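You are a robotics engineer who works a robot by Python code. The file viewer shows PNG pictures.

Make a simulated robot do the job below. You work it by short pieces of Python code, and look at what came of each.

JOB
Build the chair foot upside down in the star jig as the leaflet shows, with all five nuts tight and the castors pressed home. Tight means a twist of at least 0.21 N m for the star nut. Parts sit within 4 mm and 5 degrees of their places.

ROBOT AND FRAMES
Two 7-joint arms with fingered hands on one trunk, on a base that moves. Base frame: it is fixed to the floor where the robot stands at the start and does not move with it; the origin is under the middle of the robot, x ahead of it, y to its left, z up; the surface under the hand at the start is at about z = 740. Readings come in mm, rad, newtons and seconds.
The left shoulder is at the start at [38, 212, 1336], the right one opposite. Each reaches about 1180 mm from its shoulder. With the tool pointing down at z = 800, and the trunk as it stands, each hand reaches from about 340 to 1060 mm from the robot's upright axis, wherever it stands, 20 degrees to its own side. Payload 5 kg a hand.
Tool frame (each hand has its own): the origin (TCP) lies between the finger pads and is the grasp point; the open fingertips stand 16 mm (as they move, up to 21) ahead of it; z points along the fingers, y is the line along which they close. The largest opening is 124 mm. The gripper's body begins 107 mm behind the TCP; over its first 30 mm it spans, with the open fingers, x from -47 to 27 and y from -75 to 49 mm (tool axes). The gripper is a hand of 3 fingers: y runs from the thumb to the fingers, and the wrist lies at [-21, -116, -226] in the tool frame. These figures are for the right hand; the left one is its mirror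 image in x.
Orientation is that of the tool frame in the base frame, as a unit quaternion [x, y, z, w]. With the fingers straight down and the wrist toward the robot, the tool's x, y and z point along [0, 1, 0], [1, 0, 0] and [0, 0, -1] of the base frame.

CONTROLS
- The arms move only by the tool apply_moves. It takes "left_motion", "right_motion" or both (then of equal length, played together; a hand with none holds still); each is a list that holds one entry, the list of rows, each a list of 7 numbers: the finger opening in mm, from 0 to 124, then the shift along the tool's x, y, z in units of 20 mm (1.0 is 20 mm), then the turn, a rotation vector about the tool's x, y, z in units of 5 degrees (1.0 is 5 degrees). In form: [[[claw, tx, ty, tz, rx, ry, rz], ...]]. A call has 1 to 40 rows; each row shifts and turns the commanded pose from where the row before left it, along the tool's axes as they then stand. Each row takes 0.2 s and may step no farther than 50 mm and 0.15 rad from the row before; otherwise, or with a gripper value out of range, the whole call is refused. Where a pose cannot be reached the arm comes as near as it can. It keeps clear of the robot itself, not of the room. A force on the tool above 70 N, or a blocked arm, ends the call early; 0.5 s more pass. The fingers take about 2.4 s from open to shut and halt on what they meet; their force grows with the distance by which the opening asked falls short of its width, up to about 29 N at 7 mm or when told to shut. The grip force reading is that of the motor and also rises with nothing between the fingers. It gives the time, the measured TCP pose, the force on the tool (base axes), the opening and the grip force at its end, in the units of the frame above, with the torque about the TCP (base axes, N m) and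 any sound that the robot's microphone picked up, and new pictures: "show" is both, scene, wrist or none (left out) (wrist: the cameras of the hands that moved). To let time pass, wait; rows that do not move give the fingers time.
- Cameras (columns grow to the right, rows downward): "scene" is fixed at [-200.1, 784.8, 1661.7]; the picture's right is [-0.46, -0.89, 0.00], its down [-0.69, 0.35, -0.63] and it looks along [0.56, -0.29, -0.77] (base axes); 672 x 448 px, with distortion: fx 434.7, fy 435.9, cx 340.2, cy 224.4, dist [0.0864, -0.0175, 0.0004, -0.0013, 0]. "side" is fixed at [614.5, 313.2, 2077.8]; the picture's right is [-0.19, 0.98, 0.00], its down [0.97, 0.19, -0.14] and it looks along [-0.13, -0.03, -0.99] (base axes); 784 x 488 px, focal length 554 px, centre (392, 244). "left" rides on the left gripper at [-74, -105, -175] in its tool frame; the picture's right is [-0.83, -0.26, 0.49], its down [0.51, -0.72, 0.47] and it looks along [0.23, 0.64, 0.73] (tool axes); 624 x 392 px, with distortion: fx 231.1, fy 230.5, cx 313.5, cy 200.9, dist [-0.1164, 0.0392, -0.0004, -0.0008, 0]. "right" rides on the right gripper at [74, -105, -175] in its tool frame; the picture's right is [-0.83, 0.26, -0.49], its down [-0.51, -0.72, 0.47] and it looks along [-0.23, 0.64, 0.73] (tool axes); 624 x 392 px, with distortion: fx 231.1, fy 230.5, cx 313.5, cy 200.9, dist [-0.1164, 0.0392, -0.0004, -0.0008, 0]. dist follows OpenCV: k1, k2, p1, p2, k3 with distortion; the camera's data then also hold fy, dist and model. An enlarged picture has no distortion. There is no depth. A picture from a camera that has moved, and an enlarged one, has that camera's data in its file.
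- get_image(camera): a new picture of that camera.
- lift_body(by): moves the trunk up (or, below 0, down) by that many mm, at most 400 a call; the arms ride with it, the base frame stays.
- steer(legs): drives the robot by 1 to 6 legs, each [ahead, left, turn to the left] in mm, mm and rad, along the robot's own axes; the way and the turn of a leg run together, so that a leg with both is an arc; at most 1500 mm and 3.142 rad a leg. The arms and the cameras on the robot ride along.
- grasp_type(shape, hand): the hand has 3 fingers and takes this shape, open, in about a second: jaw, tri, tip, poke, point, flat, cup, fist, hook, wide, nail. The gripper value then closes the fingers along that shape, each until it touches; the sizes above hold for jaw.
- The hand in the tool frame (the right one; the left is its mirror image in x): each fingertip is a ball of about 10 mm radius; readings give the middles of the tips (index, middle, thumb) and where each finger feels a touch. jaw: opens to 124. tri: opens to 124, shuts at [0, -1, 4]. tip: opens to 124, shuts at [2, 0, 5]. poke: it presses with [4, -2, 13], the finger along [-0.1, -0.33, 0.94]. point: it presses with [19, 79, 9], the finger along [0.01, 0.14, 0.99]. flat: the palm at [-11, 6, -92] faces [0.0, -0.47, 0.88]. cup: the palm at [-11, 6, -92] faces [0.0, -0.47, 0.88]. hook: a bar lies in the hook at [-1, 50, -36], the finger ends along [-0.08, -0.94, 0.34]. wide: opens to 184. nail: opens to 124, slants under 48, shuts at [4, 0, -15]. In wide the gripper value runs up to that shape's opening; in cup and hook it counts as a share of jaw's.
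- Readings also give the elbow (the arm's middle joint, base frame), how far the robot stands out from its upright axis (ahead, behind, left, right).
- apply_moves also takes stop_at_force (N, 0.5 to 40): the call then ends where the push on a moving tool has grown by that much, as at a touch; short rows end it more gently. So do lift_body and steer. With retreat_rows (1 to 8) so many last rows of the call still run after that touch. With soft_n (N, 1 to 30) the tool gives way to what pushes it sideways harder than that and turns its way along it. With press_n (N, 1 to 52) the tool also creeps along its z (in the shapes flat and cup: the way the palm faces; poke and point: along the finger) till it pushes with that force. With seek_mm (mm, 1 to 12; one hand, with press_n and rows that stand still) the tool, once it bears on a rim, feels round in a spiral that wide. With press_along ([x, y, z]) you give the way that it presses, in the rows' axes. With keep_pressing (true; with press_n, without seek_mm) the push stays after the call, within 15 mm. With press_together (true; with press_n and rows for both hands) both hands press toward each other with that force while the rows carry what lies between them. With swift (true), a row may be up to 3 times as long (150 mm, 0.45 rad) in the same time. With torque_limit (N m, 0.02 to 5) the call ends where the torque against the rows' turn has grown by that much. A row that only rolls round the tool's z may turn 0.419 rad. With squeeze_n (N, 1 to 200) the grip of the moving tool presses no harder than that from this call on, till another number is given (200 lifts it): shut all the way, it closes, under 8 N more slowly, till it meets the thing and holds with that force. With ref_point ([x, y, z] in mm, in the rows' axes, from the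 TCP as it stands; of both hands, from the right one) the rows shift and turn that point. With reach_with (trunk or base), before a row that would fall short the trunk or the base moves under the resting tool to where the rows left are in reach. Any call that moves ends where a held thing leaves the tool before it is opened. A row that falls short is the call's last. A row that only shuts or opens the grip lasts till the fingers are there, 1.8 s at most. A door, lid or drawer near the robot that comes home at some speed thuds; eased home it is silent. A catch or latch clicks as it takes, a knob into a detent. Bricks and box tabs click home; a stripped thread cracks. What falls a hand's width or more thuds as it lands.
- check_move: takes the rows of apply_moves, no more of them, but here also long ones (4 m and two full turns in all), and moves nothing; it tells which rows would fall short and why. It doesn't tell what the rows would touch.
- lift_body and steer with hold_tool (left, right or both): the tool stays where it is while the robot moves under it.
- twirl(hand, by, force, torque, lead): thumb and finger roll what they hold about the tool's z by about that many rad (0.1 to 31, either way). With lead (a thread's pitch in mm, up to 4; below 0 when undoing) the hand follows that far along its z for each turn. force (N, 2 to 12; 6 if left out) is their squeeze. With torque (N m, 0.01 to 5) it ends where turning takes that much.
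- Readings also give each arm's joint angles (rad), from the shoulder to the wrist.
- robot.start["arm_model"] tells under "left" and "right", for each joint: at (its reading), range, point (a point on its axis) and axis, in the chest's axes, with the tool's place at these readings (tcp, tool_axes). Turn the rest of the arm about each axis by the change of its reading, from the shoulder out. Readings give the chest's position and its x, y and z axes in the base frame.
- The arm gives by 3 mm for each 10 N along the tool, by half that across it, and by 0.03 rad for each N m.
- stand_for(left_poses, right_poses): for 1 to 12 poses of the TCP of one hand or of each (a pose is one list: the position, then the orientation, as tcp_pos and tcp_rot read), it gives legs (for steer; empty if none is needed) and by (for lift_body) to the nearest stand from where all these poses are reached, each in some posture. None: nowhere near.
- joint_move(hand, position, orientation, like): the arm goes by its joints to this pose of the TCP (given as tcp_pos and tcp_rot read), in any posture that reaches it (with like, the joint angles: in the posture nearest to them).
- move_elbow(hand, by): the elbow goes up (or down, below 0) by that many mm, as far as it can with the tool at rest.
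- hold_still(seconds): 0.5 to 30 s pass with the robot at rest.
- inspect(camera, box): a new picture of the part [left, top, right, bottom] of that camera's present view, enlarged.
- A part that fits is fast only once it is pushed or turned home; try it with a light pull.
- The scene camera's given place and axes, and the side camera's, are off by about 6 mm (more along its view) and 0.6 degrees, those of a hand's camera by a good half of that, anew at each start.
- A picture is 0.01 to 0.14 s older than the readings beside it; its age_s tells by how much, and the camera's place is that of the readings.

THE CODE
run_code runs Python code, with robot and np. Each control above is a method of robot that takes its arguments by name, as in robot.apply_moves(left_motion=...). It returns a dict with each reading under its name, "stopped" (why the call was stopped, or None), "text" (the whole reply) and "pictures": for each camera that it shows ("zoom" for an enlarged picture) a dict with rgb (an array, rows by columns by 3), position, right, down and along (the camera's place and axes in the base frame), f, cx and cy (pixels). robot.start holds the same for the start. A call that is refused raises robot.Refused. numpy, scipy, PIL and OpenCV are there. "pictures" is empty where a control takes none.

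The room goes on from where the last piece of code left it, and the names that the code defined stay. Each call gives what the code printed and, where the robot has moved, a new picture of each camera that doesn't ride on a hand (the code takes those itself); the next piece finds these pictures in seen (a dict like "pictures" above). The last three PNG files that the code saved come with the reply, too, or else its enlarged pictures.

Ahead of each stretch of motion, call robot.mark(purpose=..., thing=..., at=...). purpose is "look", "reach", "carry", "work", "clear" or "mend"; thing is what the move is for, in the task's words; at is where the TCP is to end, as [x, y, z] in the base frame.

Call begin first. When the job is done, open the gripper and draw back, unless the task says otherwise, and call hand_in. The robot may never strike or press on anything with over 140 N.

Request:
begin()

```text
The code runs in /workdir/runs/start0.
t: 0.0
left_tcp_pos: [411.9, 437.2, 1074.1]
left_tcp_rot: [0.707, 0.707, -0.001, 0.0]
left_wrist_force: [-0.1, 0.5, 0.1]
left_torque: [0.0, -0.01, 0.0]
left_finger_gap: 123.7
left_grip_force: 0.0
left_shape: jaw
left_fingertips: [[-9.3, 70.6, 4.3], [16.1, 71.3, 4.8], [-0.5, -71.4, 2.1]]
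left_joint angles: [-0.152, 0.895, 0.709, 2.501, 1.023, -1.552, 0.393]
left_elbow: [-55.6, 600.4, 1071.6]
right_tcp_pos: [644.4, 30.3, 1000.9]
right_tcp_rot: [0.706, 0.708, -0.001, 0.0]
right_wrist_force: [-0.4, 0.0, -0.4]
right_torque: [0.02, 0.02, -0.03]
right_finger_gap: 123.5
right_grip_force: 0.1
right_shape: jaw
right_fingertips: [[8.3, 71.3, 4.1], [-16.4, 71.6, 4.8], [-0.5, -71.7, 2.5]]
right_joint angles: [0.977, 0.295, -0.817, 2.025, 0.246, -1.834, 0.897]
right_elbow: [352.6, -325.7, 996.4]
trunk travel left (down, up): [-520.0, 43.0]
robot x, y, heading: [-0.3, 0.7, -0.002]
stands out: [740.0, 260.0, 693.0, 411.0]
chest position: [18.2, -0.2, 1341.6]
chest axes: [[0.9604, 0.0, -0.2786], [0.0, 1.0, 0.0], [0.2786, 0.0, 0.9604]]
at 0 s; pictures: scene, side
```

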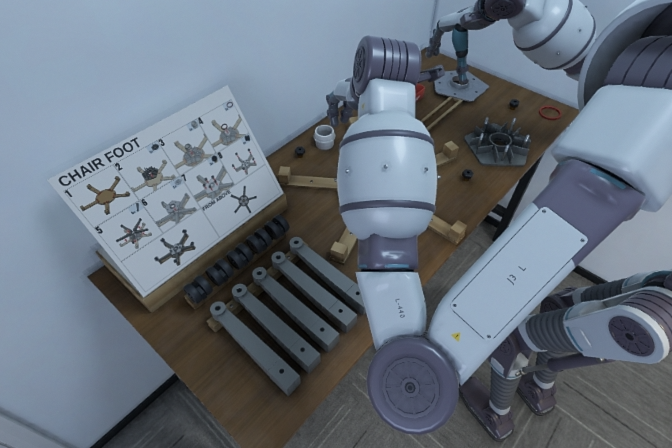

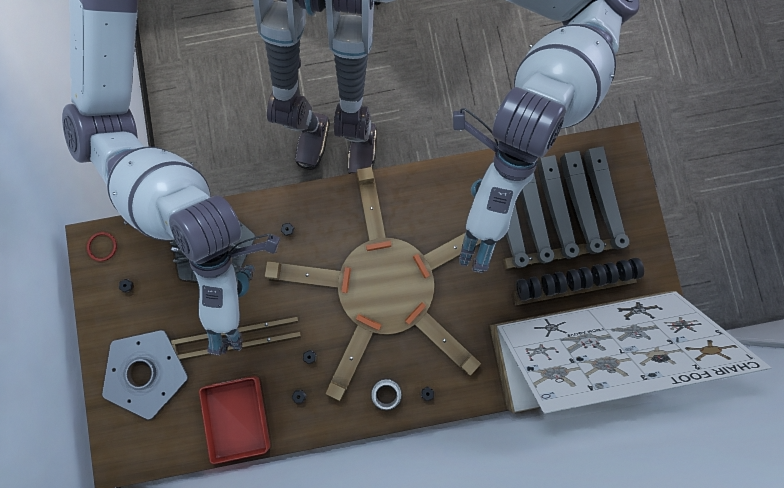

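```python
from PIL import Image
import cv2
def save(p,name): Image.fromarray(np.asarray(p['rgb']).astype(np.uint8)).save(name)
r=robot.inspect(camera='scene',box=[40,75,300,310]); save(r['pictures']['zoom'],'a.png'); print(r['text']); print({k:(v if k!='rgb' else v.shape) for k,v in r['pictures']['zoom'].items()})
r=robot.inspect(camera='side',box=[490,280,780,420]); 
im=Image.fromarray(r['pictures']['zoom']['rgb']).rotate(180); im.save('b.png')
print(robot.start.keys()); print(robot.start['arm_model'])
```

```text
1.93 times; it has an f, cx and cy of its own
{'position': array([-200.1,  784.8, 1661.7]), 'right': array([-0.4583, -0.8888,  0.    ]), 'down': array([-0.6884,  0.355 , -0.6325]), 'along': array([ 0.5622, -0.2899, -0.7745]), 'f': 837.7, 'cx': 635.6, 'cy': 284.1, 'age_s': 0.037, 'rgb': (448, 672, 3)}
dict_keys(['stopped', 'text', 't', 'left_tcp_pos', 'left_tcp_rot', 'left_wrist_force', 'left_torque', 'left_finger_gap', 'left_grip_force', 'left_shape', 'left_fingertips', 'left_joint angles', 'left_elbow', 'right_tcp_pos', 'right_tcp_rot', 'right_wrist_force', 'right_torque', 'right_finger_gap', 'right_grip_force', 'right_shape', 'right_fingertips', 'right_joint angles', 'right_elbow', 'trunk travel left (down, up)', 'robot x, y, heading', 'stands out', 'chest position', 'chest axes', 'pictures', 'arm_model'])
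{'left': {'at': [-0.15115, 0.89535, 0.70895, 2.50141, 1.02346, -1.55073, 0.3927], 'range': [[-1.15192, 2.96706], [-0.40143, 2.56563], [-2.56563, 2.56563], [0.03491, 2.51327], [-2.86234, 2.86234], [-2.00713, 2.00713], [-3.00197, 3.00197]], 'point': [[20.0, 127.9, 0.0], [20.0, 211.7, 0.0], [6.5, 323.7, -88.7], [4.6, 599.7, -281.8], [106.9, 574.1, -181.0], [277.9, 459.2, 37.4], [321.9, 459.2, 4.4]], 'axis': [[0.0, -1.0, 0.0], [0.9886, 0.0, -0.1506], [0.0942, -0.7805, 0.6181], [0.5545, -0.4745, -0.6837], [-0.5695, 0.3827, -0.7275], [-0.2296, -0.9239, -0.3062], [-0.8005, 0.0003, 0.5993]], 'slides': [False, False, False, False, False, False, False], 'tcp': [451.9, 437.8, -146.9], 'tool_axes': [[0.0002, 1.0, -0.0001], [0.9604, -0.0002, 0.2786], [0.2786, -0.0002, -0.9604]]}, 'right': {'at': [0.97826, 0.29444, -0.81734, 2.02493, 0.24574, -1.83382, 0.89692], 'range': [[-1.15192, 2.96706], [-0.40143, 2.56563], [-2.56563, 2.56563], [0.03491, 2.51327], [-2.86234, 2.86234], [-2.00713, 2.00713], [-3.00197, 3.00197]], 'point': [[20.0, -128.0, 0.0], [20.0, -211.7, 0.0], [133.9, -253.4, -76.7], [419.8, -325.5, -239.6], [475.8, -217.3, -159.5], [521.7, 9.3, 32.1], [565.8, 9.3, -0.9]], 'axis': [[0.0, -1.0, 0.0], [-0.5585, 0.0, -0.8295], [0.7938, -0.2902, -0.5345], [0.2426, -0.6547, 0.7159], [0.153, 0.7546, 0.6382], [0.4684, -0.624, 0.6255], [0.8004, 0.0, -0.5994]], 'slides': [False, False, False, False, False, False, False], 'tcp': [695.8, 30.7, -152.2], 'tool_axes': [[0.0, 1.0, 0.0], [0.9604, 0.0, 0.2785], [0.2785, 0.0, -0.9604]]}}
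at 0 s; pictures: a.png, b.png
```

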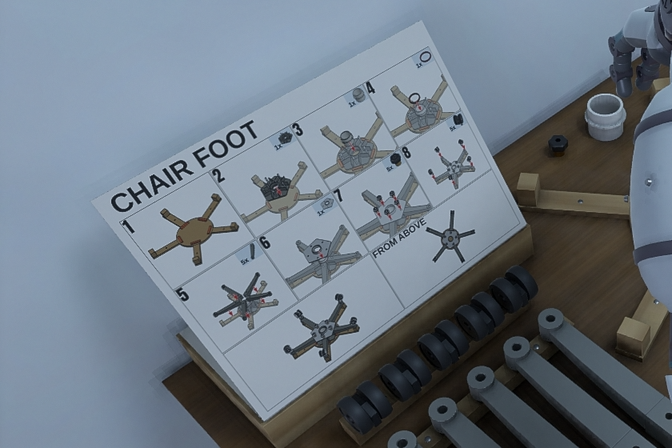

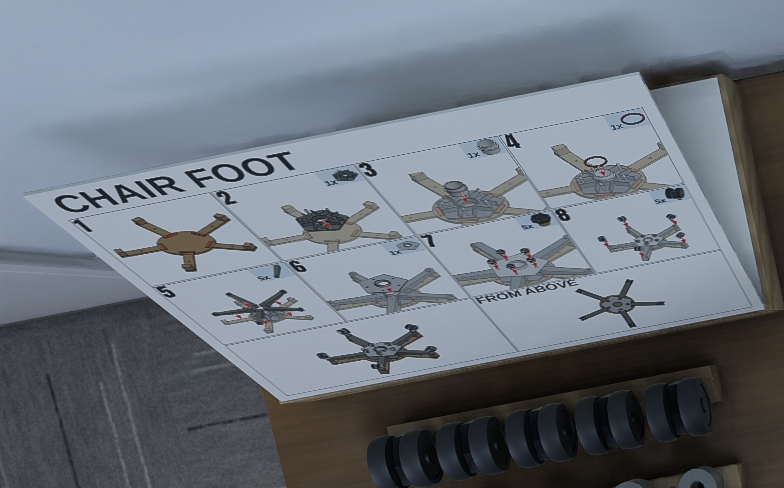

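```python
def zoom(cam,box,name=None,rot=0,up=1):
    r=robot.inspect(camera=cam,box=box); p=r['pictures']['zoom']
    if name:
        im=Image.fromarray(p['rgb'])
        if up!=1: im=im.resize((int(im.width*up),int(im.height*up)),Image.LANCZOS)
        if rot: im=im.rotate(rot,expand=True)
        im.save(name)
    return p
zoom('scene',[70,150,182,225],'a.png',up=1.6)
zoom('scene',[160,95,272,170],'b.png',up=1.6)
zoom('scene',[95,195,207,270],'c.png',up=1.6)
```

```text
at 0 s; pictures: a.png, b.png, c.png
```

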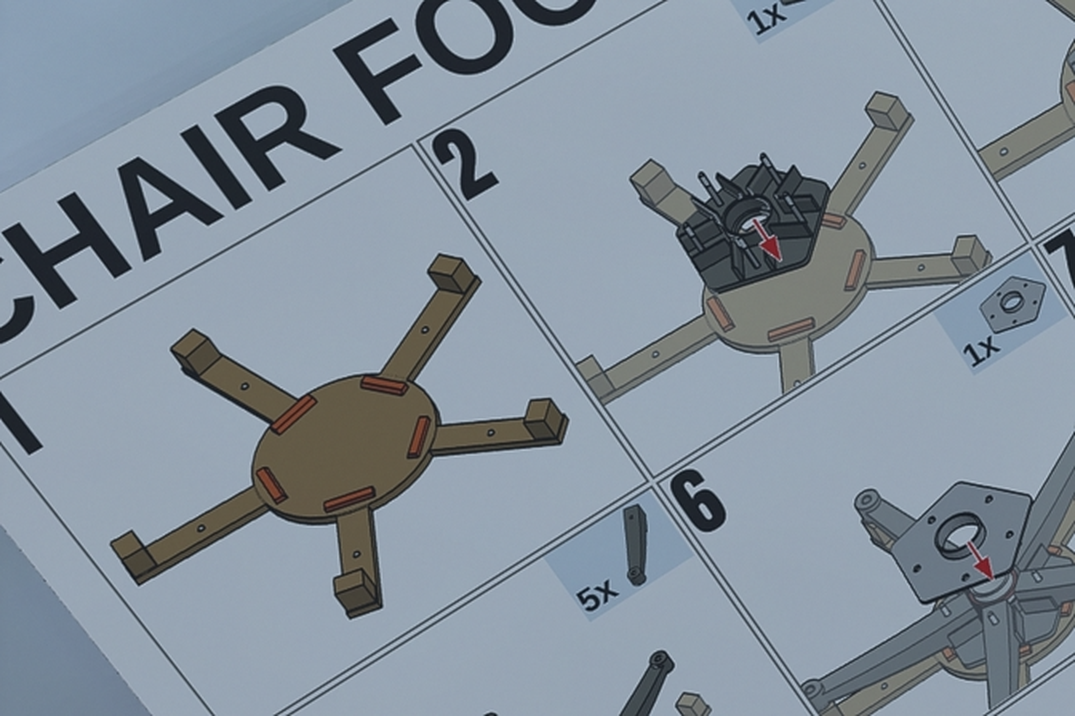

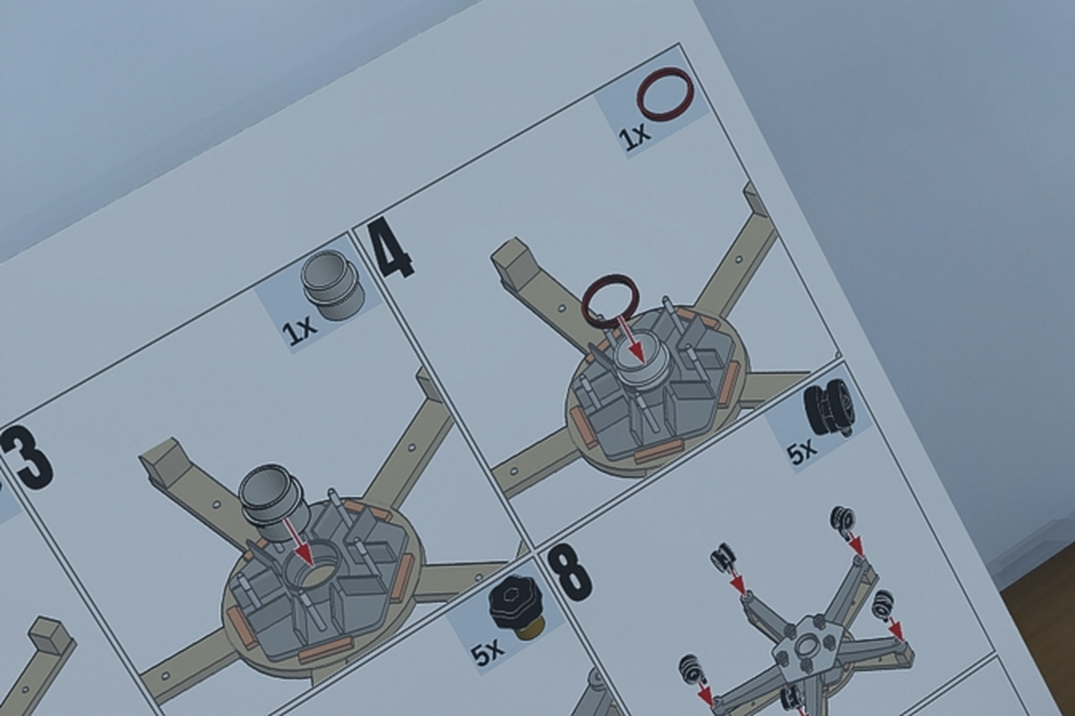

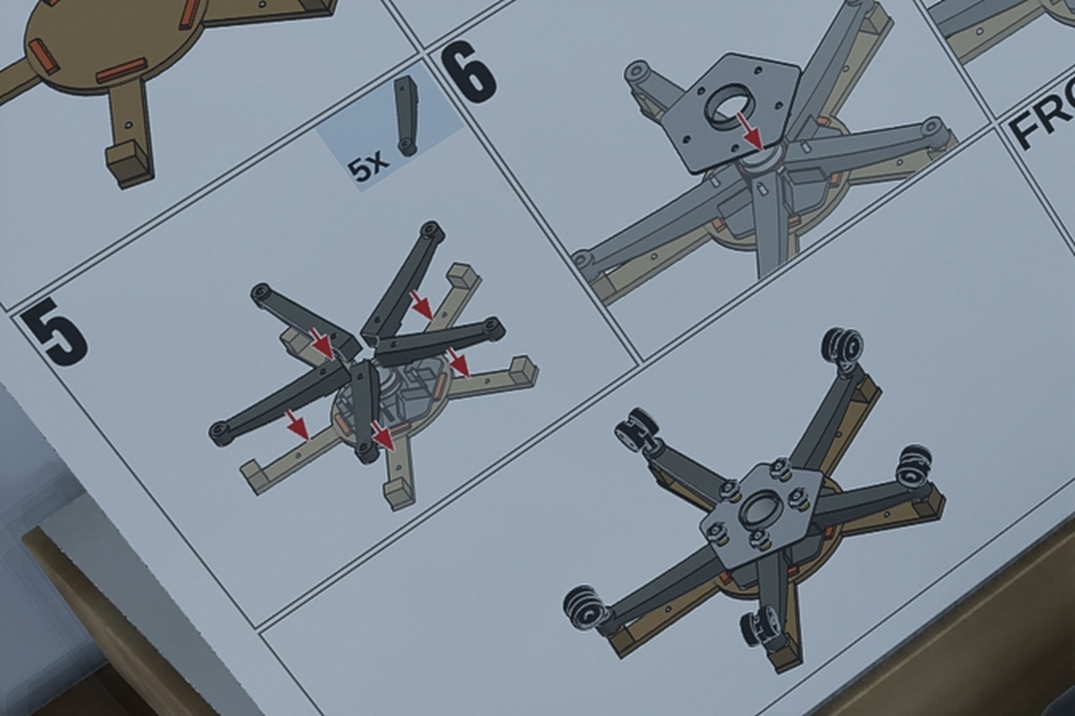

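```python
zoom('scene',[170,150,282,225],'a.png',up=1.6)
zoom('scene',[455,90,567,175],'b.png',up=1.6)
zoom('scene',[410,45,522,120],'c.png',up=1.6)
```

```text
at 0 s; pictures: a.png, b.png, c.png
```

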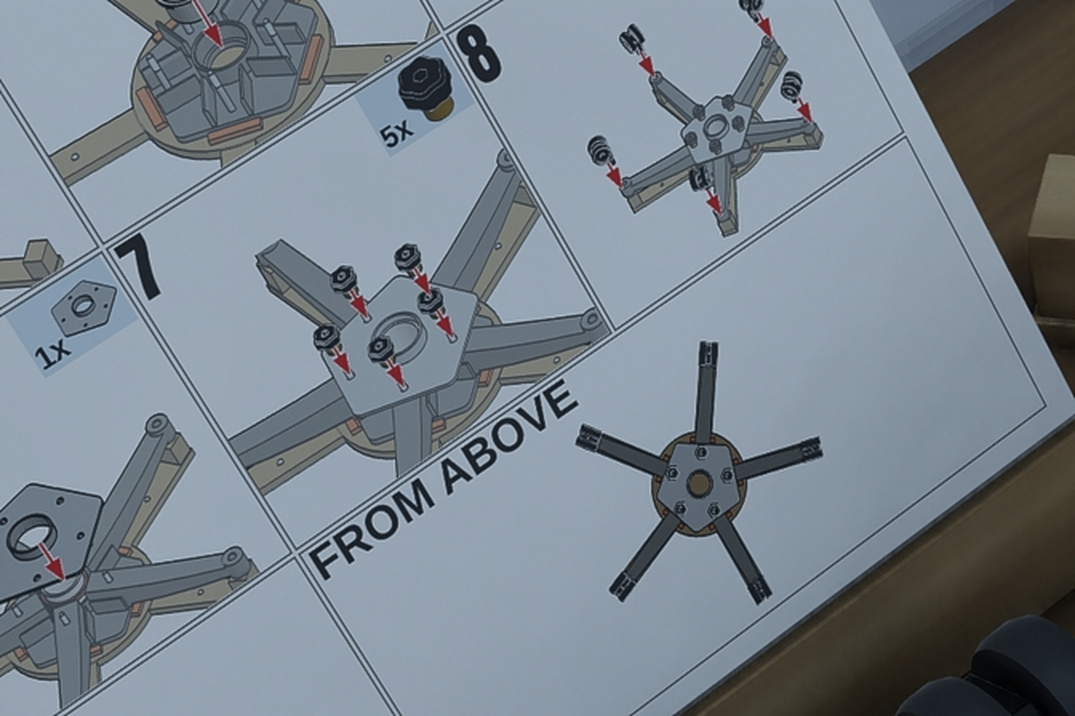

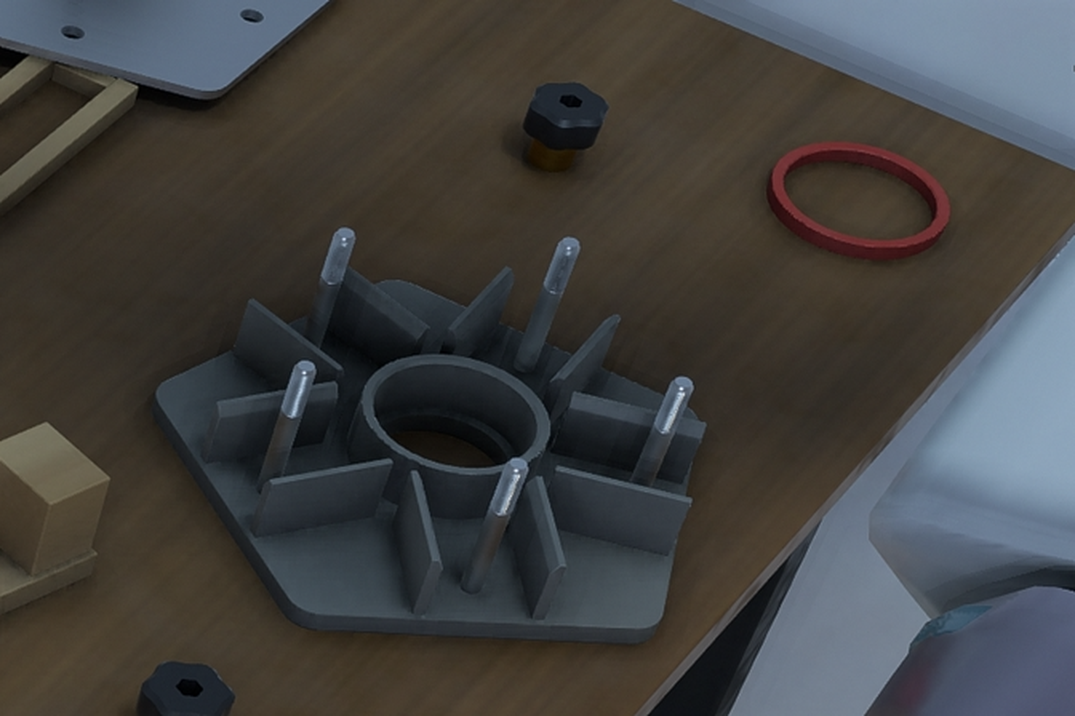

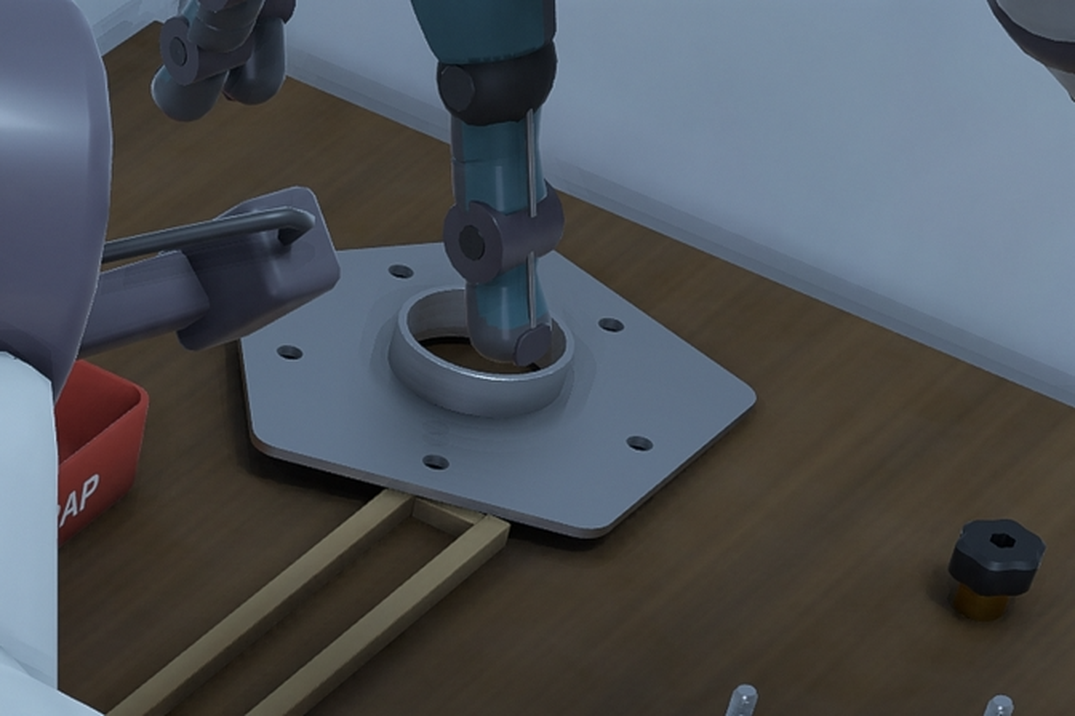

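```python
zoom('scene',[175,205,305,325],'a.png',up=1.6)
zoom('scene',[195,235,365,400],'b.png',up=1.6)
zoom('scene',[270,110,382,195],'c.png',up=1.6)
```

```text
at 0 s; pictures: a.png, b.png, c.png
```

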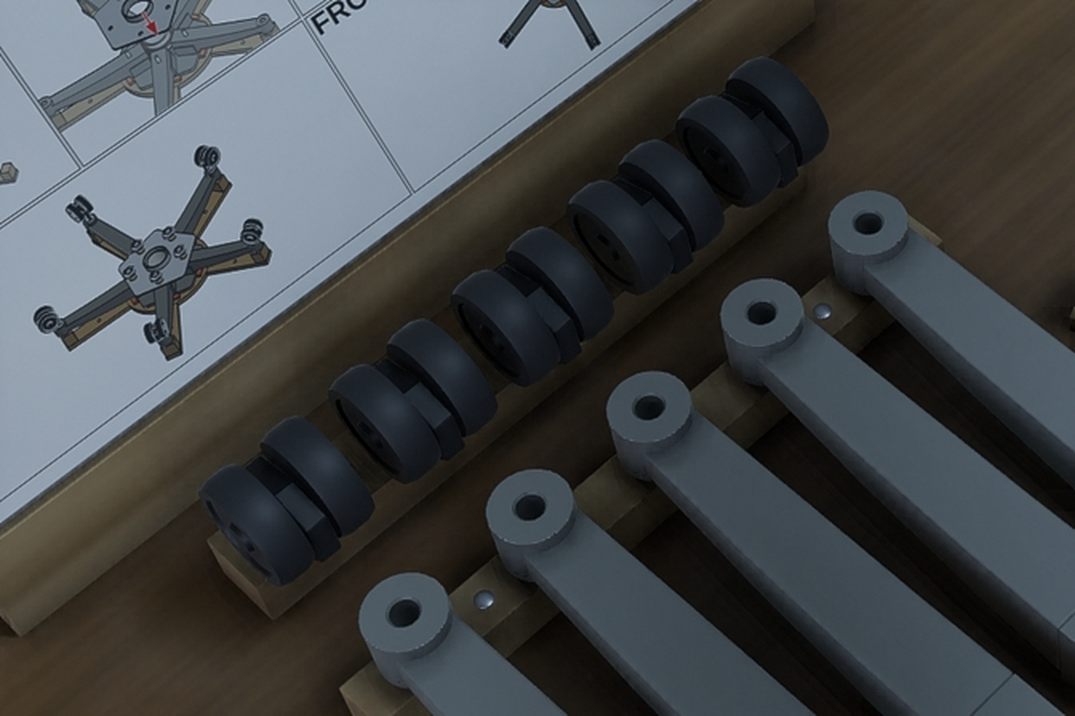

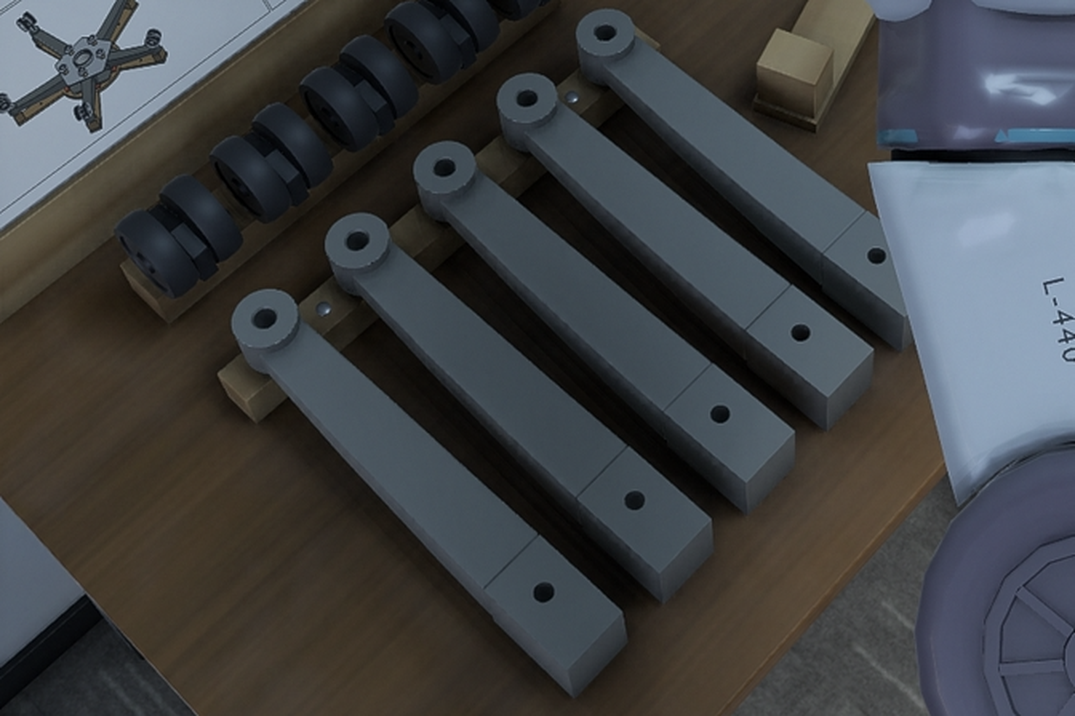

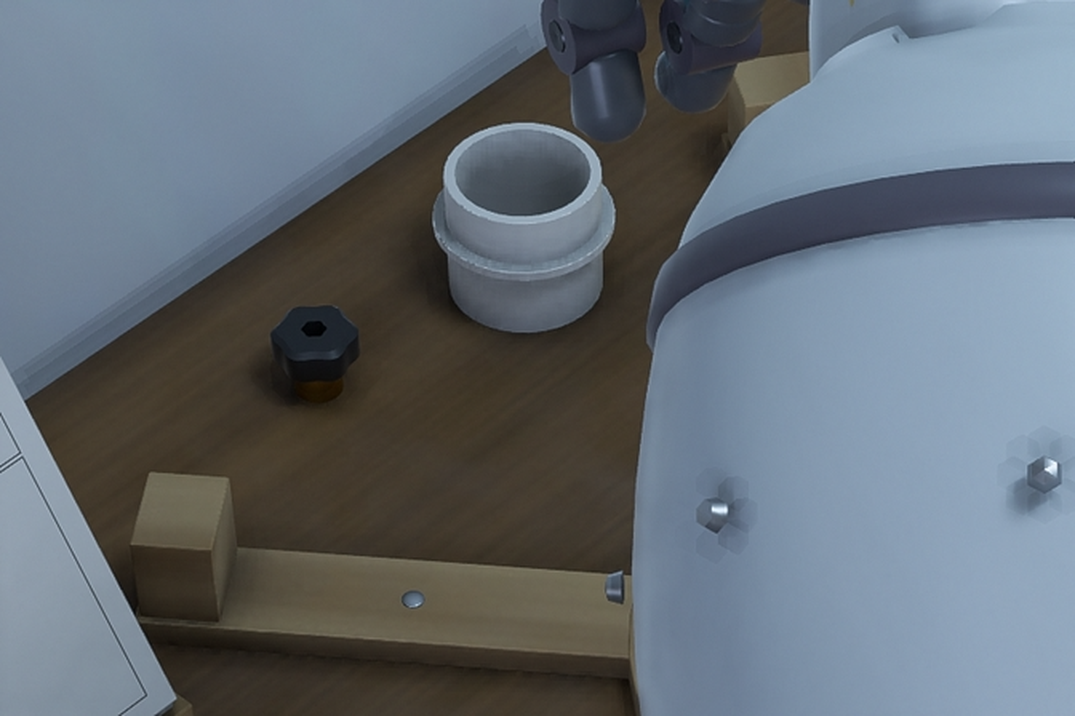

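```python
zoom('side',[70,210,320,430],'a.png',up=1.6)
zoom('side',[255,160,495,420],'b.png',up=1.6)
zoom('side',[480,135,680,315],'c.png',up=1.6)
```

```text
at 0 s; pictures: a.png, b.png, c.png
```

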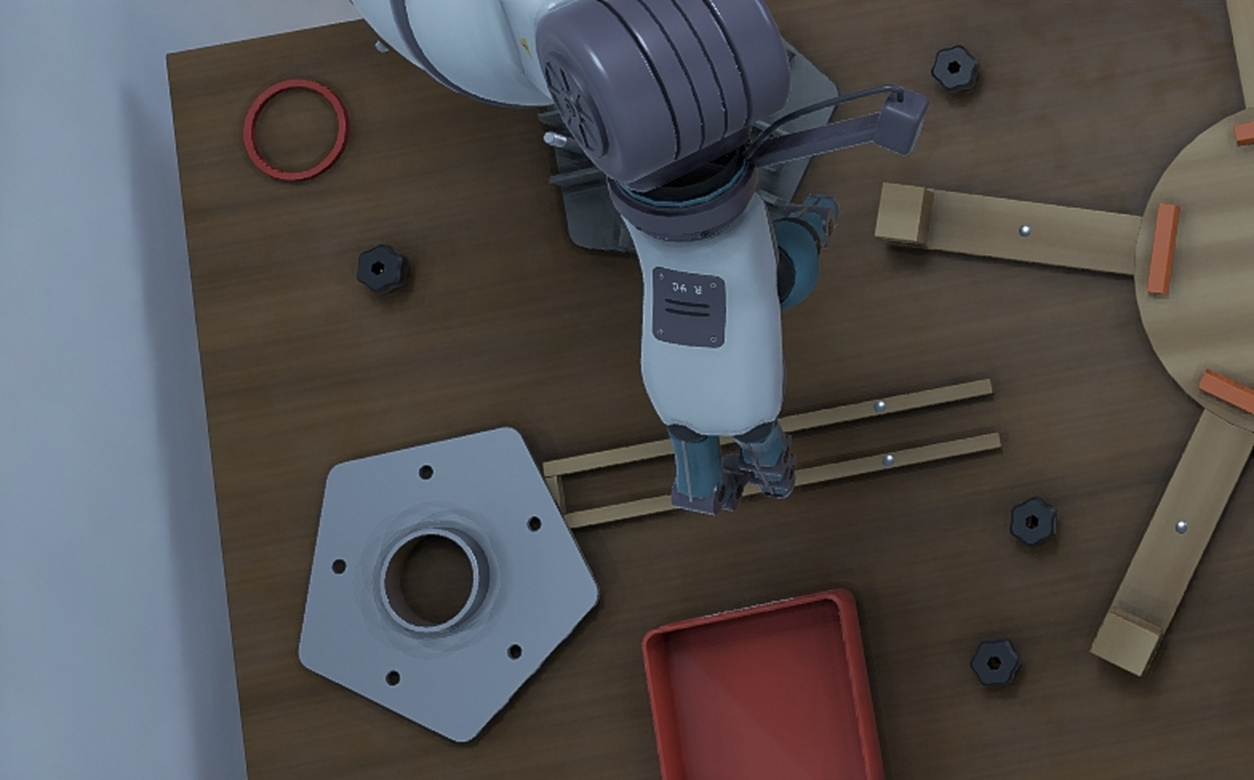

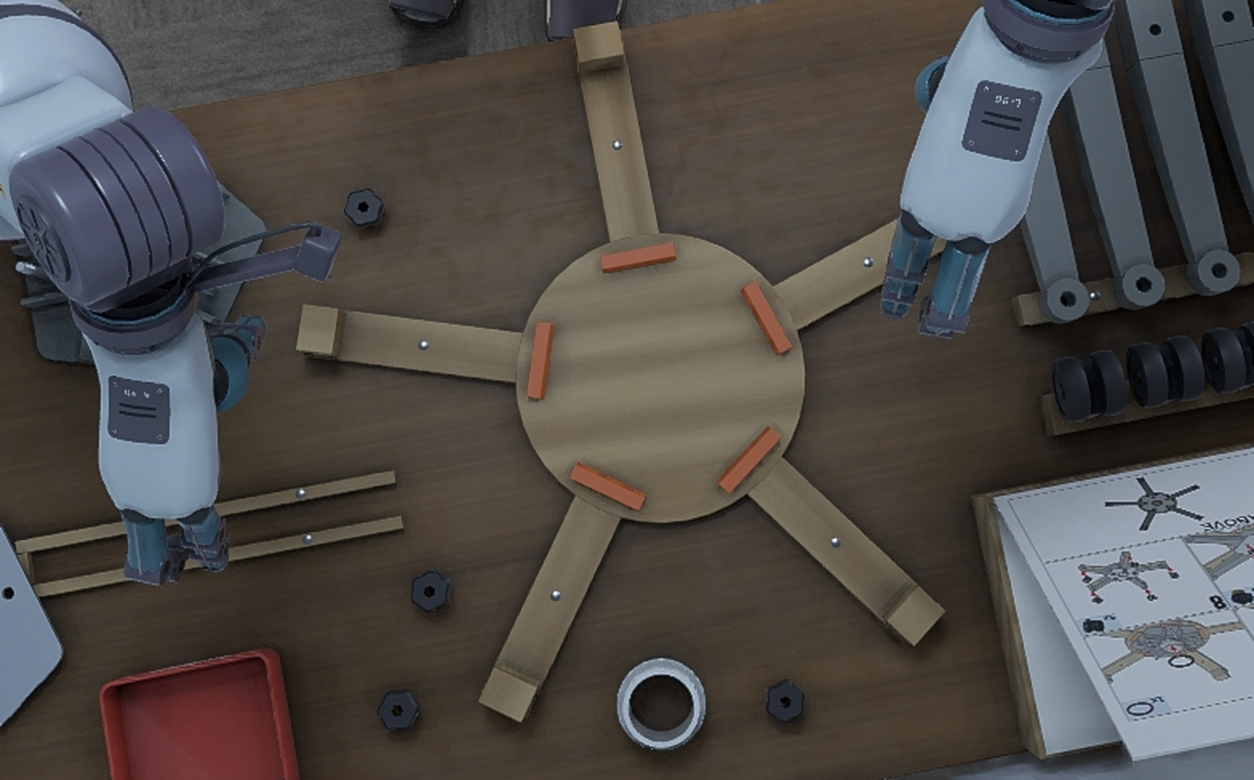

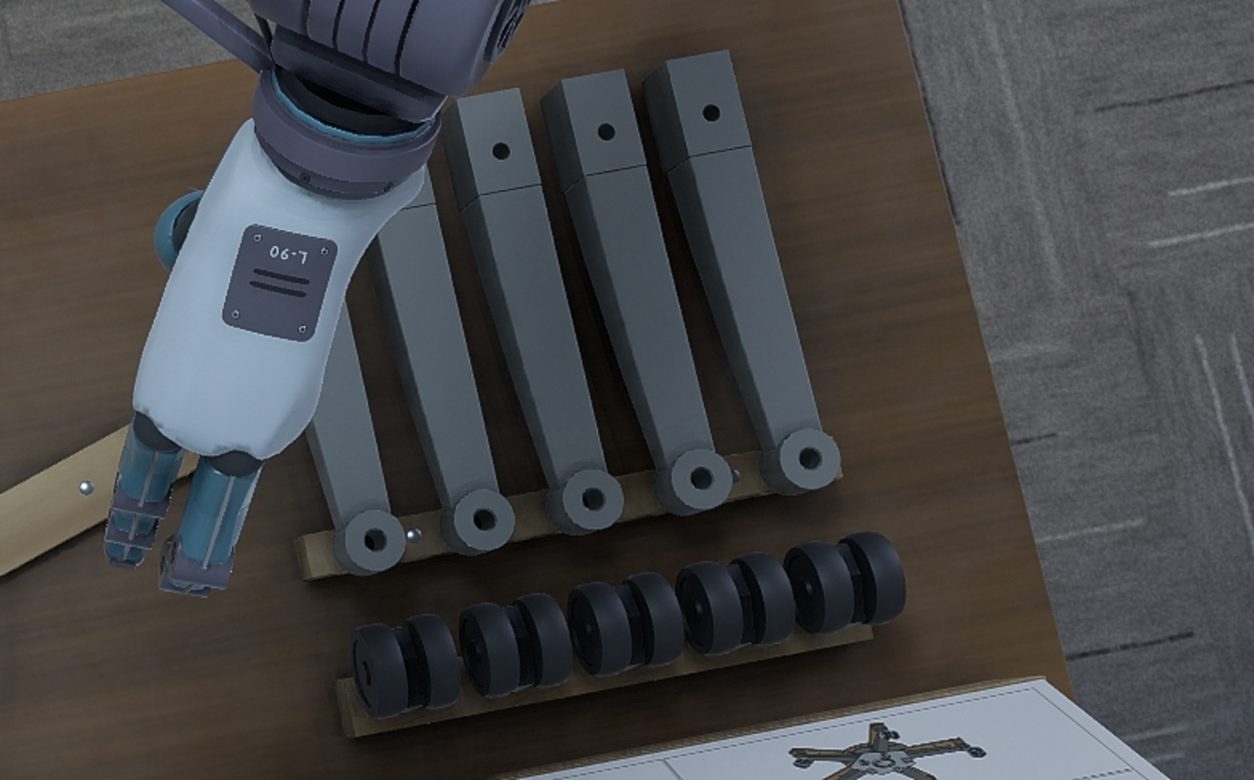

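```python
for c,n in (('left','a.png'),('right','b.png')):
    r=robot.get_image(camera=c); p=r['pictures'][c]; print({k:(v if k!='rgb' else v.shape) for k,v in p.items()})
    Image.fromarray(p['rgb']).resize((1248,784),Image.LANCZOS).save(n)
for c in ('scene','side'):
    print({k:(v if k!='rgb' else v.shape) for k,v in robot.start['pictures'][c].items()})
print([m for m in dir(robot) if not m.startswith('_')])
```

```text
{'position': array([ 307.9,  364.9, 1250.1]), 'right': array([-0.2626, -0.8303, -0.4916]), 'down': array([-0.7208,  0.5075, -0.4722]), 'along': array([ 0.6415,  0.2304, -0.7317]), 'f': 231.1, 'cx': 313.5, 'cy': 200.9, 'fy': 230.5, 'dist': array([-0.1164,  0.0392, -0.0004, -0.0008,  0.    ]), 'model': 'radial', 'age_s': 0.038, 'rgb': (392, 624, 3)}
{'position': array([ 538.6,  103.1, 1177.6]), 'right': array([ 0.2604, -0.83  ,  0.4932]), 'down': array([-0.7214, -0.5068, -0.472 ]), 'along': array([ 0.6418, -0.2329, -0.7307]), 'f': 231.1, 'cx': 313.5, 'cy': 200.9, 'fy': 230.5, 'dist': array([-0.1164,  0.0392, -0.0004, -0.0008,  0.    ]), 'model': 'radial', 'age_s': 0.027, 'rgb': (392, 624, 3)}
{'position': array([-200.1,  784.8, 1661.7]), 'right': array([-0.4583, -0.8888,  0.    ]), 'down': array([-0.6884,  0.355 , -0.6325]), 'along': array([ 0.5622, -0.2899, -0.7745]), 'f': 434.7, 'cx': 340.2, 'cy': 224.4, 'fy': 435.9, 'dist': array([ 0.0864, -0.0175,  0.0004, -0.0013,  0.    ]), 'model': 'radial', 'age_s': 0.037, 'rgb': (448, 672, 3)}
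{'position': array([ 614.5,  313.2, 2077.8]), 'right': array([-0.1914,  0.9815,  0.    ]), 'down': array([ 0.9723,  0.1896, -0.1365]), 'along': array([-0.134 , -0.0261, -0.9906]), 'f': 554.2, 'cx': 392.0, 'cy': 244.0, 'age_s': 0.045, 'rgb': (488, 784, 3)}
['Refused', 'start']
at 0 s; pictures: a.png, b.png
```

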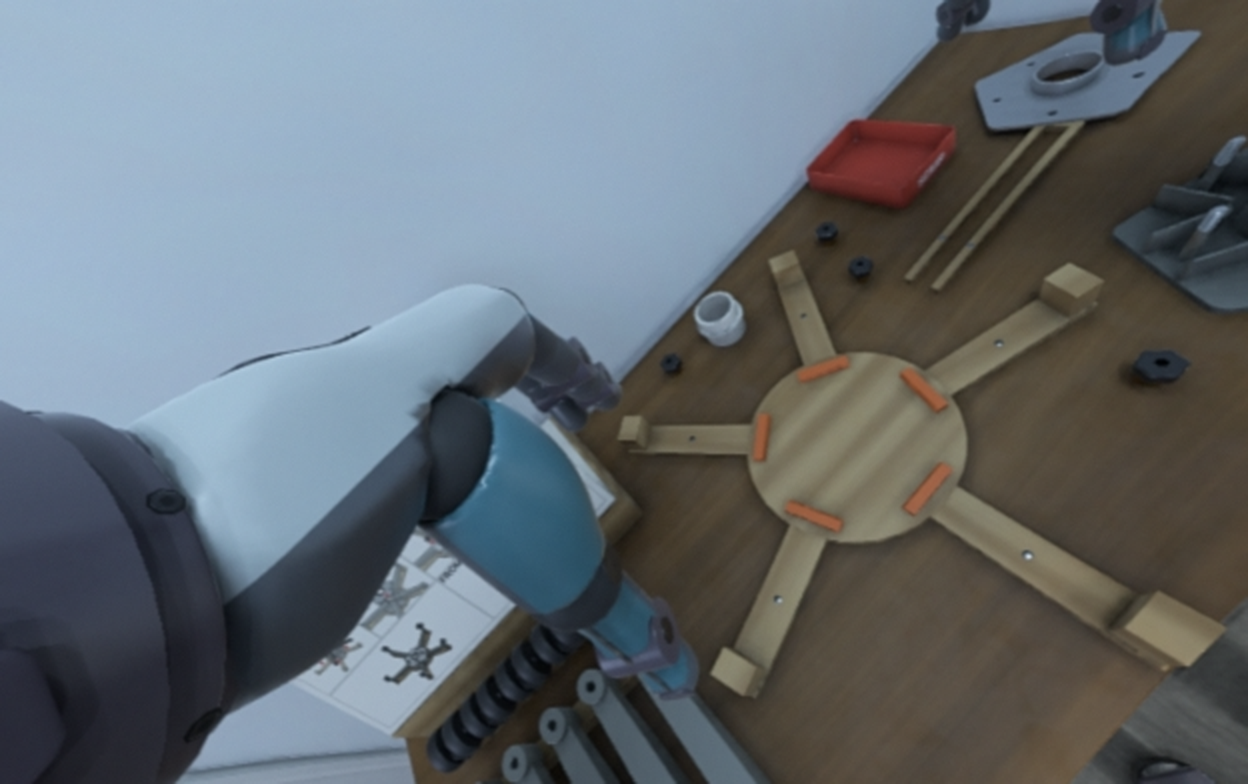

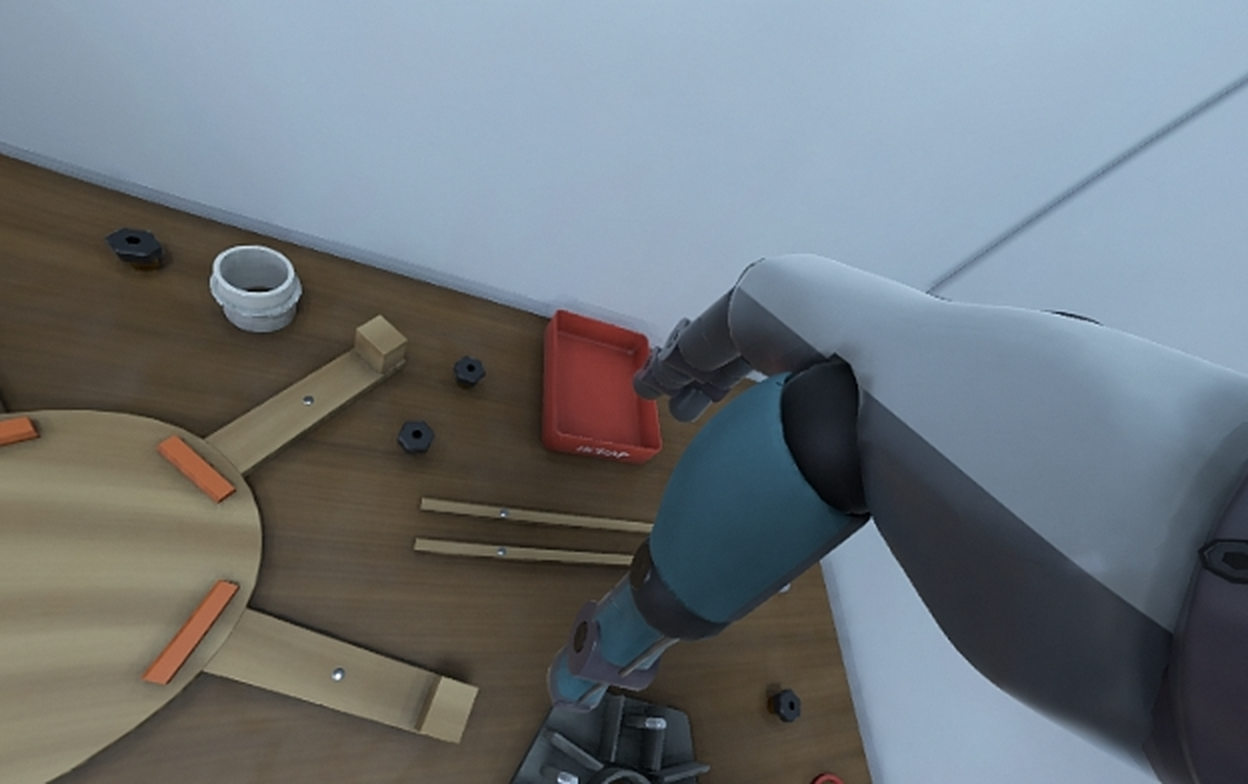

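```python
import numpy as np, cv2, time
from scipy.spatial.transform import Rotation as Rot
from PIL import Image, ImageDraw
np.set_printoptions(precision=2,suppress=True,linewidth=160)
def camR(p): 
    M=np.array([p['right'],p['down'],p['along']],float).T
    u,s,vt=np.linalg.svd(M); return u@vt
BASEC={c:robot.start['pictures'][c] for c in ('scene','side')}
def proj0(p,X,R=None,C=None):
    X=np.atleast_2d(X).astype(float)
    R=camR(p) if R is None else R; C=np.array(p['position']) if C is None else C
    Y=(X-C)@R; x=Y[:,0]/Y[:,2]; y=Y[:,1]/Y[:,2]
    if 'dist' in p and p['dist'] is not None:
        k1,k2,p1,p2,k3=p['dist']; r2=x*x+y*y; s=1+k1*r2+k2*r2**2+k3*r2**3
        x,y=x*s+2*p1*x*y+p2*(r2+2*x*x), y*s+p1*(r2+2*y*y)+2*p2*x*y
    return np.c_[p['f']*x+p['cx'],p.get('fy',p['f'])*y+p['cy']]
def norm_xy(p,uv):
    uv=np.atleast_2d(uv).astype(float)
    if 'dist' in p and p['dist'] is not None:
        K=np.array([[p['f'],0,p['cx']],[0,p.get('fy',p['f']),p['cy']],[0,0,1]])
        return cv2.undistortPointsIter(uv[:,None,:],K,np.array(p['dist'],float),None,None,(3,50,1e-9))[:,0]
    return np.c_[(uv[:,0]-p['cx'])/p['f'],(uv[:,1]-p['cy'])/p['f']]
def hit0(p,uv,z):
    n=norm_xy(p,uv); d=np.c_[n,np.ones(len(n))]@camR(p).T; C=np.array(p['position'])
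    return C+d*((z-C[2])/d[:,2])[:,None]
S=BASEC['side']
for n,uv in dict(jig=(386,286),s0=(371,207),s1=(455,247),s2=(444,340),s3=(351,358),s4=(307,274),sleeve=(386,394),ring=(101,246),cover=(145,374),n1=(125,286),n2=(288,229),n3=(309,357),n4=(299,396),n5=(428,394),c1=(65,225),c2=(640,123),c3=(95,486)).items(): print(n,hit0(S,uv,750 if n[0]!='c' else 740)[0])
t=time.time(); p=zoom('side',[321,245,451,326]); print(time.time()-t,{k:(v if k!='rgb' else v.shape) for k,v in p.items()})
p=zoom('left',[380,170,484,235]); print(time.time()-t,{k:(v if k!='rgb' else v.shape) for k,v in p.items()})
```

```text
jig [537.25 283.53 750.  ]
s0 [355.23 210.44 750.  ]
s1 [412.95 429.04 750.  ]
s2 [636.07 442.57 750.  ]
s3 [719.   235.36 750.  ]
s4 [545.31  91.83 750.  ]
sleeve [784.09 332.04 750.  ]
ring [ 574.33 -411.3   750.  ]
cover [ 849.17 -235.03  740.  ]
n1 [ 656.82 -329.63  750.  ]
n2 [447.15  23.36 750.  ]
n3 [735.65 137.92 750.  ]
n4 [827.35 133.91 750.  ]
n5 [765.35 428.15 750.  ]
c1 [ 540.69 -516.84  740.  ]
c2 [ 13.1  830.74 740.  ]
c3 [1115.3  -284.61  740.  ]
1.036341905593872 {'position': array([ 614.5,  313.2, 2077.8]), 'right': array([-0.19,  0.98,  0.  ]), 'down': array([ 0.97,  0.19, -0.14]), 'along': array([-0.13, -0.03, -0.99]), 'f': 3339.1, 'cx': 428.1, 'cy': -6.0, 'age_s': 0.045, 'rgb': (488, 784, 3)}
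1.8144922256469727 {'position': array([ 307.9,  364.9, 1250.1]), 'right': array([-0.26, -0.83, -0.49]), 'down': array([-0.72,  0.51, -0.47]), 'along': array([ 0.64,  0.23, -0.73]), 'f': 1262.2, 'cx': -367.3, 'cy': 184.2, 'age_s': 0.038, 'rgb': (388, 624, 3)}
at 0 s; pictures: 018_zoom.png, 019_zoom.png
```

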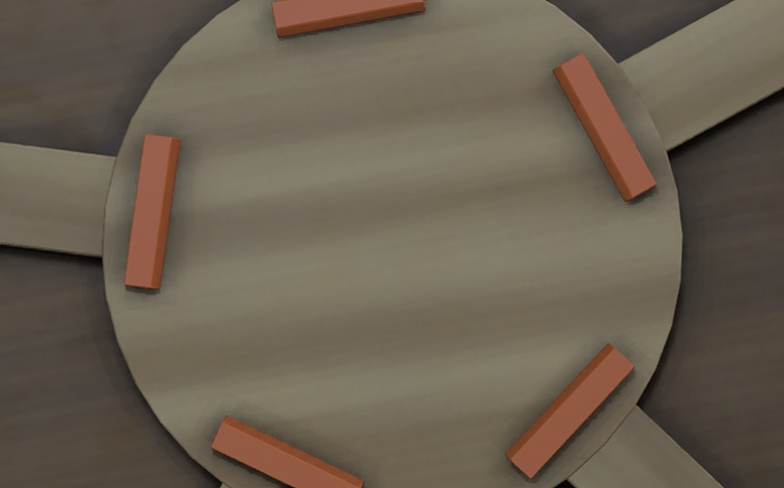

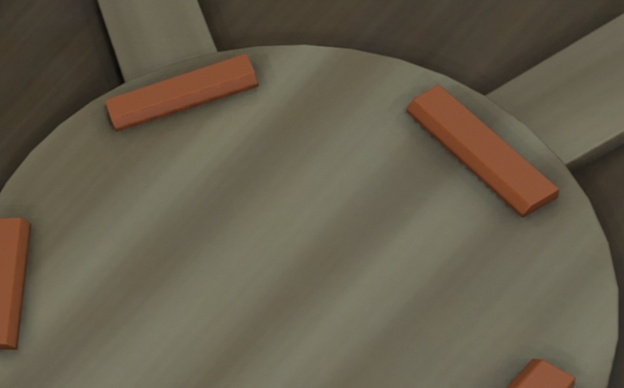

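```python
SIZE={'scene':(672,448),'side':(784,488),'left':(624,392),'right':(624,392)}
VIEWS={}
def newview(cam,vid=None):
    r=robot.get_image(camera=cam); p=r['pictures'][cam]
    if cam in ('scene','side'): vid=cam
    VIEWS[vid]=dict(cam=cam,p=p,R=camR(p),C=np.array(p['position'],float))
    return vid
newview('scene');newview('side');newview('left','L0');newview('right','R0')
def zoom_at(cam,uv,k=6):
    W,H=SIZE[cam]; w,h=W/k,H/k
    l=float(np.clip(uv[0]-w/2,0,W-w)); t=float(np.clip(uv[1]-h/2,0,H-h))
    return robot.inspect(camera=cam,box=[int(round(l)),int(round(t)),int(round(l+w)),int(round(t+h))])['pictures']['zoom']
PATCH={}
def grab(vid,pts,half=50,k=6):
    # pts: name-> pixel in the base picture
    v=VIEWS[vid]; out=[]
    for n,uv in pts.items():
        z=zoom_at(v['cam'],uv,k); nx=norm_xy(v['p'],uv)[0]
        c=np.array([z['f']*nx[0]+z['cx'],z['f']*nx[1]+z['cy']]); o=np.round(c).astype(int)-half
        im=np.array(Image.fromarray(z['rgb']).crop((o[0],o[1],o[0]+2*half,o[1]+2*half)))
        PATCH[(vid,n)]=dict(im=im,f=z['f'],cx=z['cx']-o[0],cy=z['cy']-o[1]); out.append((vid,n))
    return out
def montage(keys,name,cols=6,cell=200,marks=None,gain=1.3):
    rows=(len(keys)+cols-1)//cols; M=Image.new('RGB',(cols*cell,rows*cell))
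    for i,k in enumerate(keys):
        a=PATCH[k]['im']; s=cell/a.shape[0]
        im=Image.fromarray(np.clip(a*gain,0,255).astype(np.uint8)).resize((cell,cell),Image.BICUBIC); d=ImageDraw.Draw(im)
        d.text((2,2),'%s %s'%k,fill=(255,255,0)); d.rectangle([0,0,cell-1,cell-1],outline=(255,255,255))
        if marks and k in marks:
            u,v=(np.array(marks[k])+0.5)*s-0.5; d.line([u-5,v,u+5,v],fill=(255,0,0)); d.line([u,v-5,u,v+5],fill=(255,0,0))
        M.paste(im,((i%cols)*cell,(i//cols)*cell))
    M.save(name)
K=[]
K+=grab('side',dict(s0=(371,207),s1=(455,247),s2=(444,340),s3=(351,358),s4=(307,274),r1=(266,325),r2=(269,340),n1=(125,286),n2=(288,229),n3=(309,357),n4=(299,396),n5=(428,394),k1=(531,259),h0=(163,344),h1=(140,334),h2=(115,360),h3=(130,392),h4=(164,384)))
K+=grab('L0',dict(s0=(514,277),s1=(389,299),s2=(346,219),s3=(401,158),s4=(499,172),n2=(581,181),n3=(430,133),n4=(413,115),n5=(335,181)))
K+=grab('R0',dict(s3=(154,200),s4=(169,337),r1=(251,276),r2=(251,256),n1=(394,352),n3=(208,217),n4=(235,185),n5=(66,120)))
montage(K,'a.png',cols=7,cell=180)
```

```text
at 0 s; pictures: a.png
```

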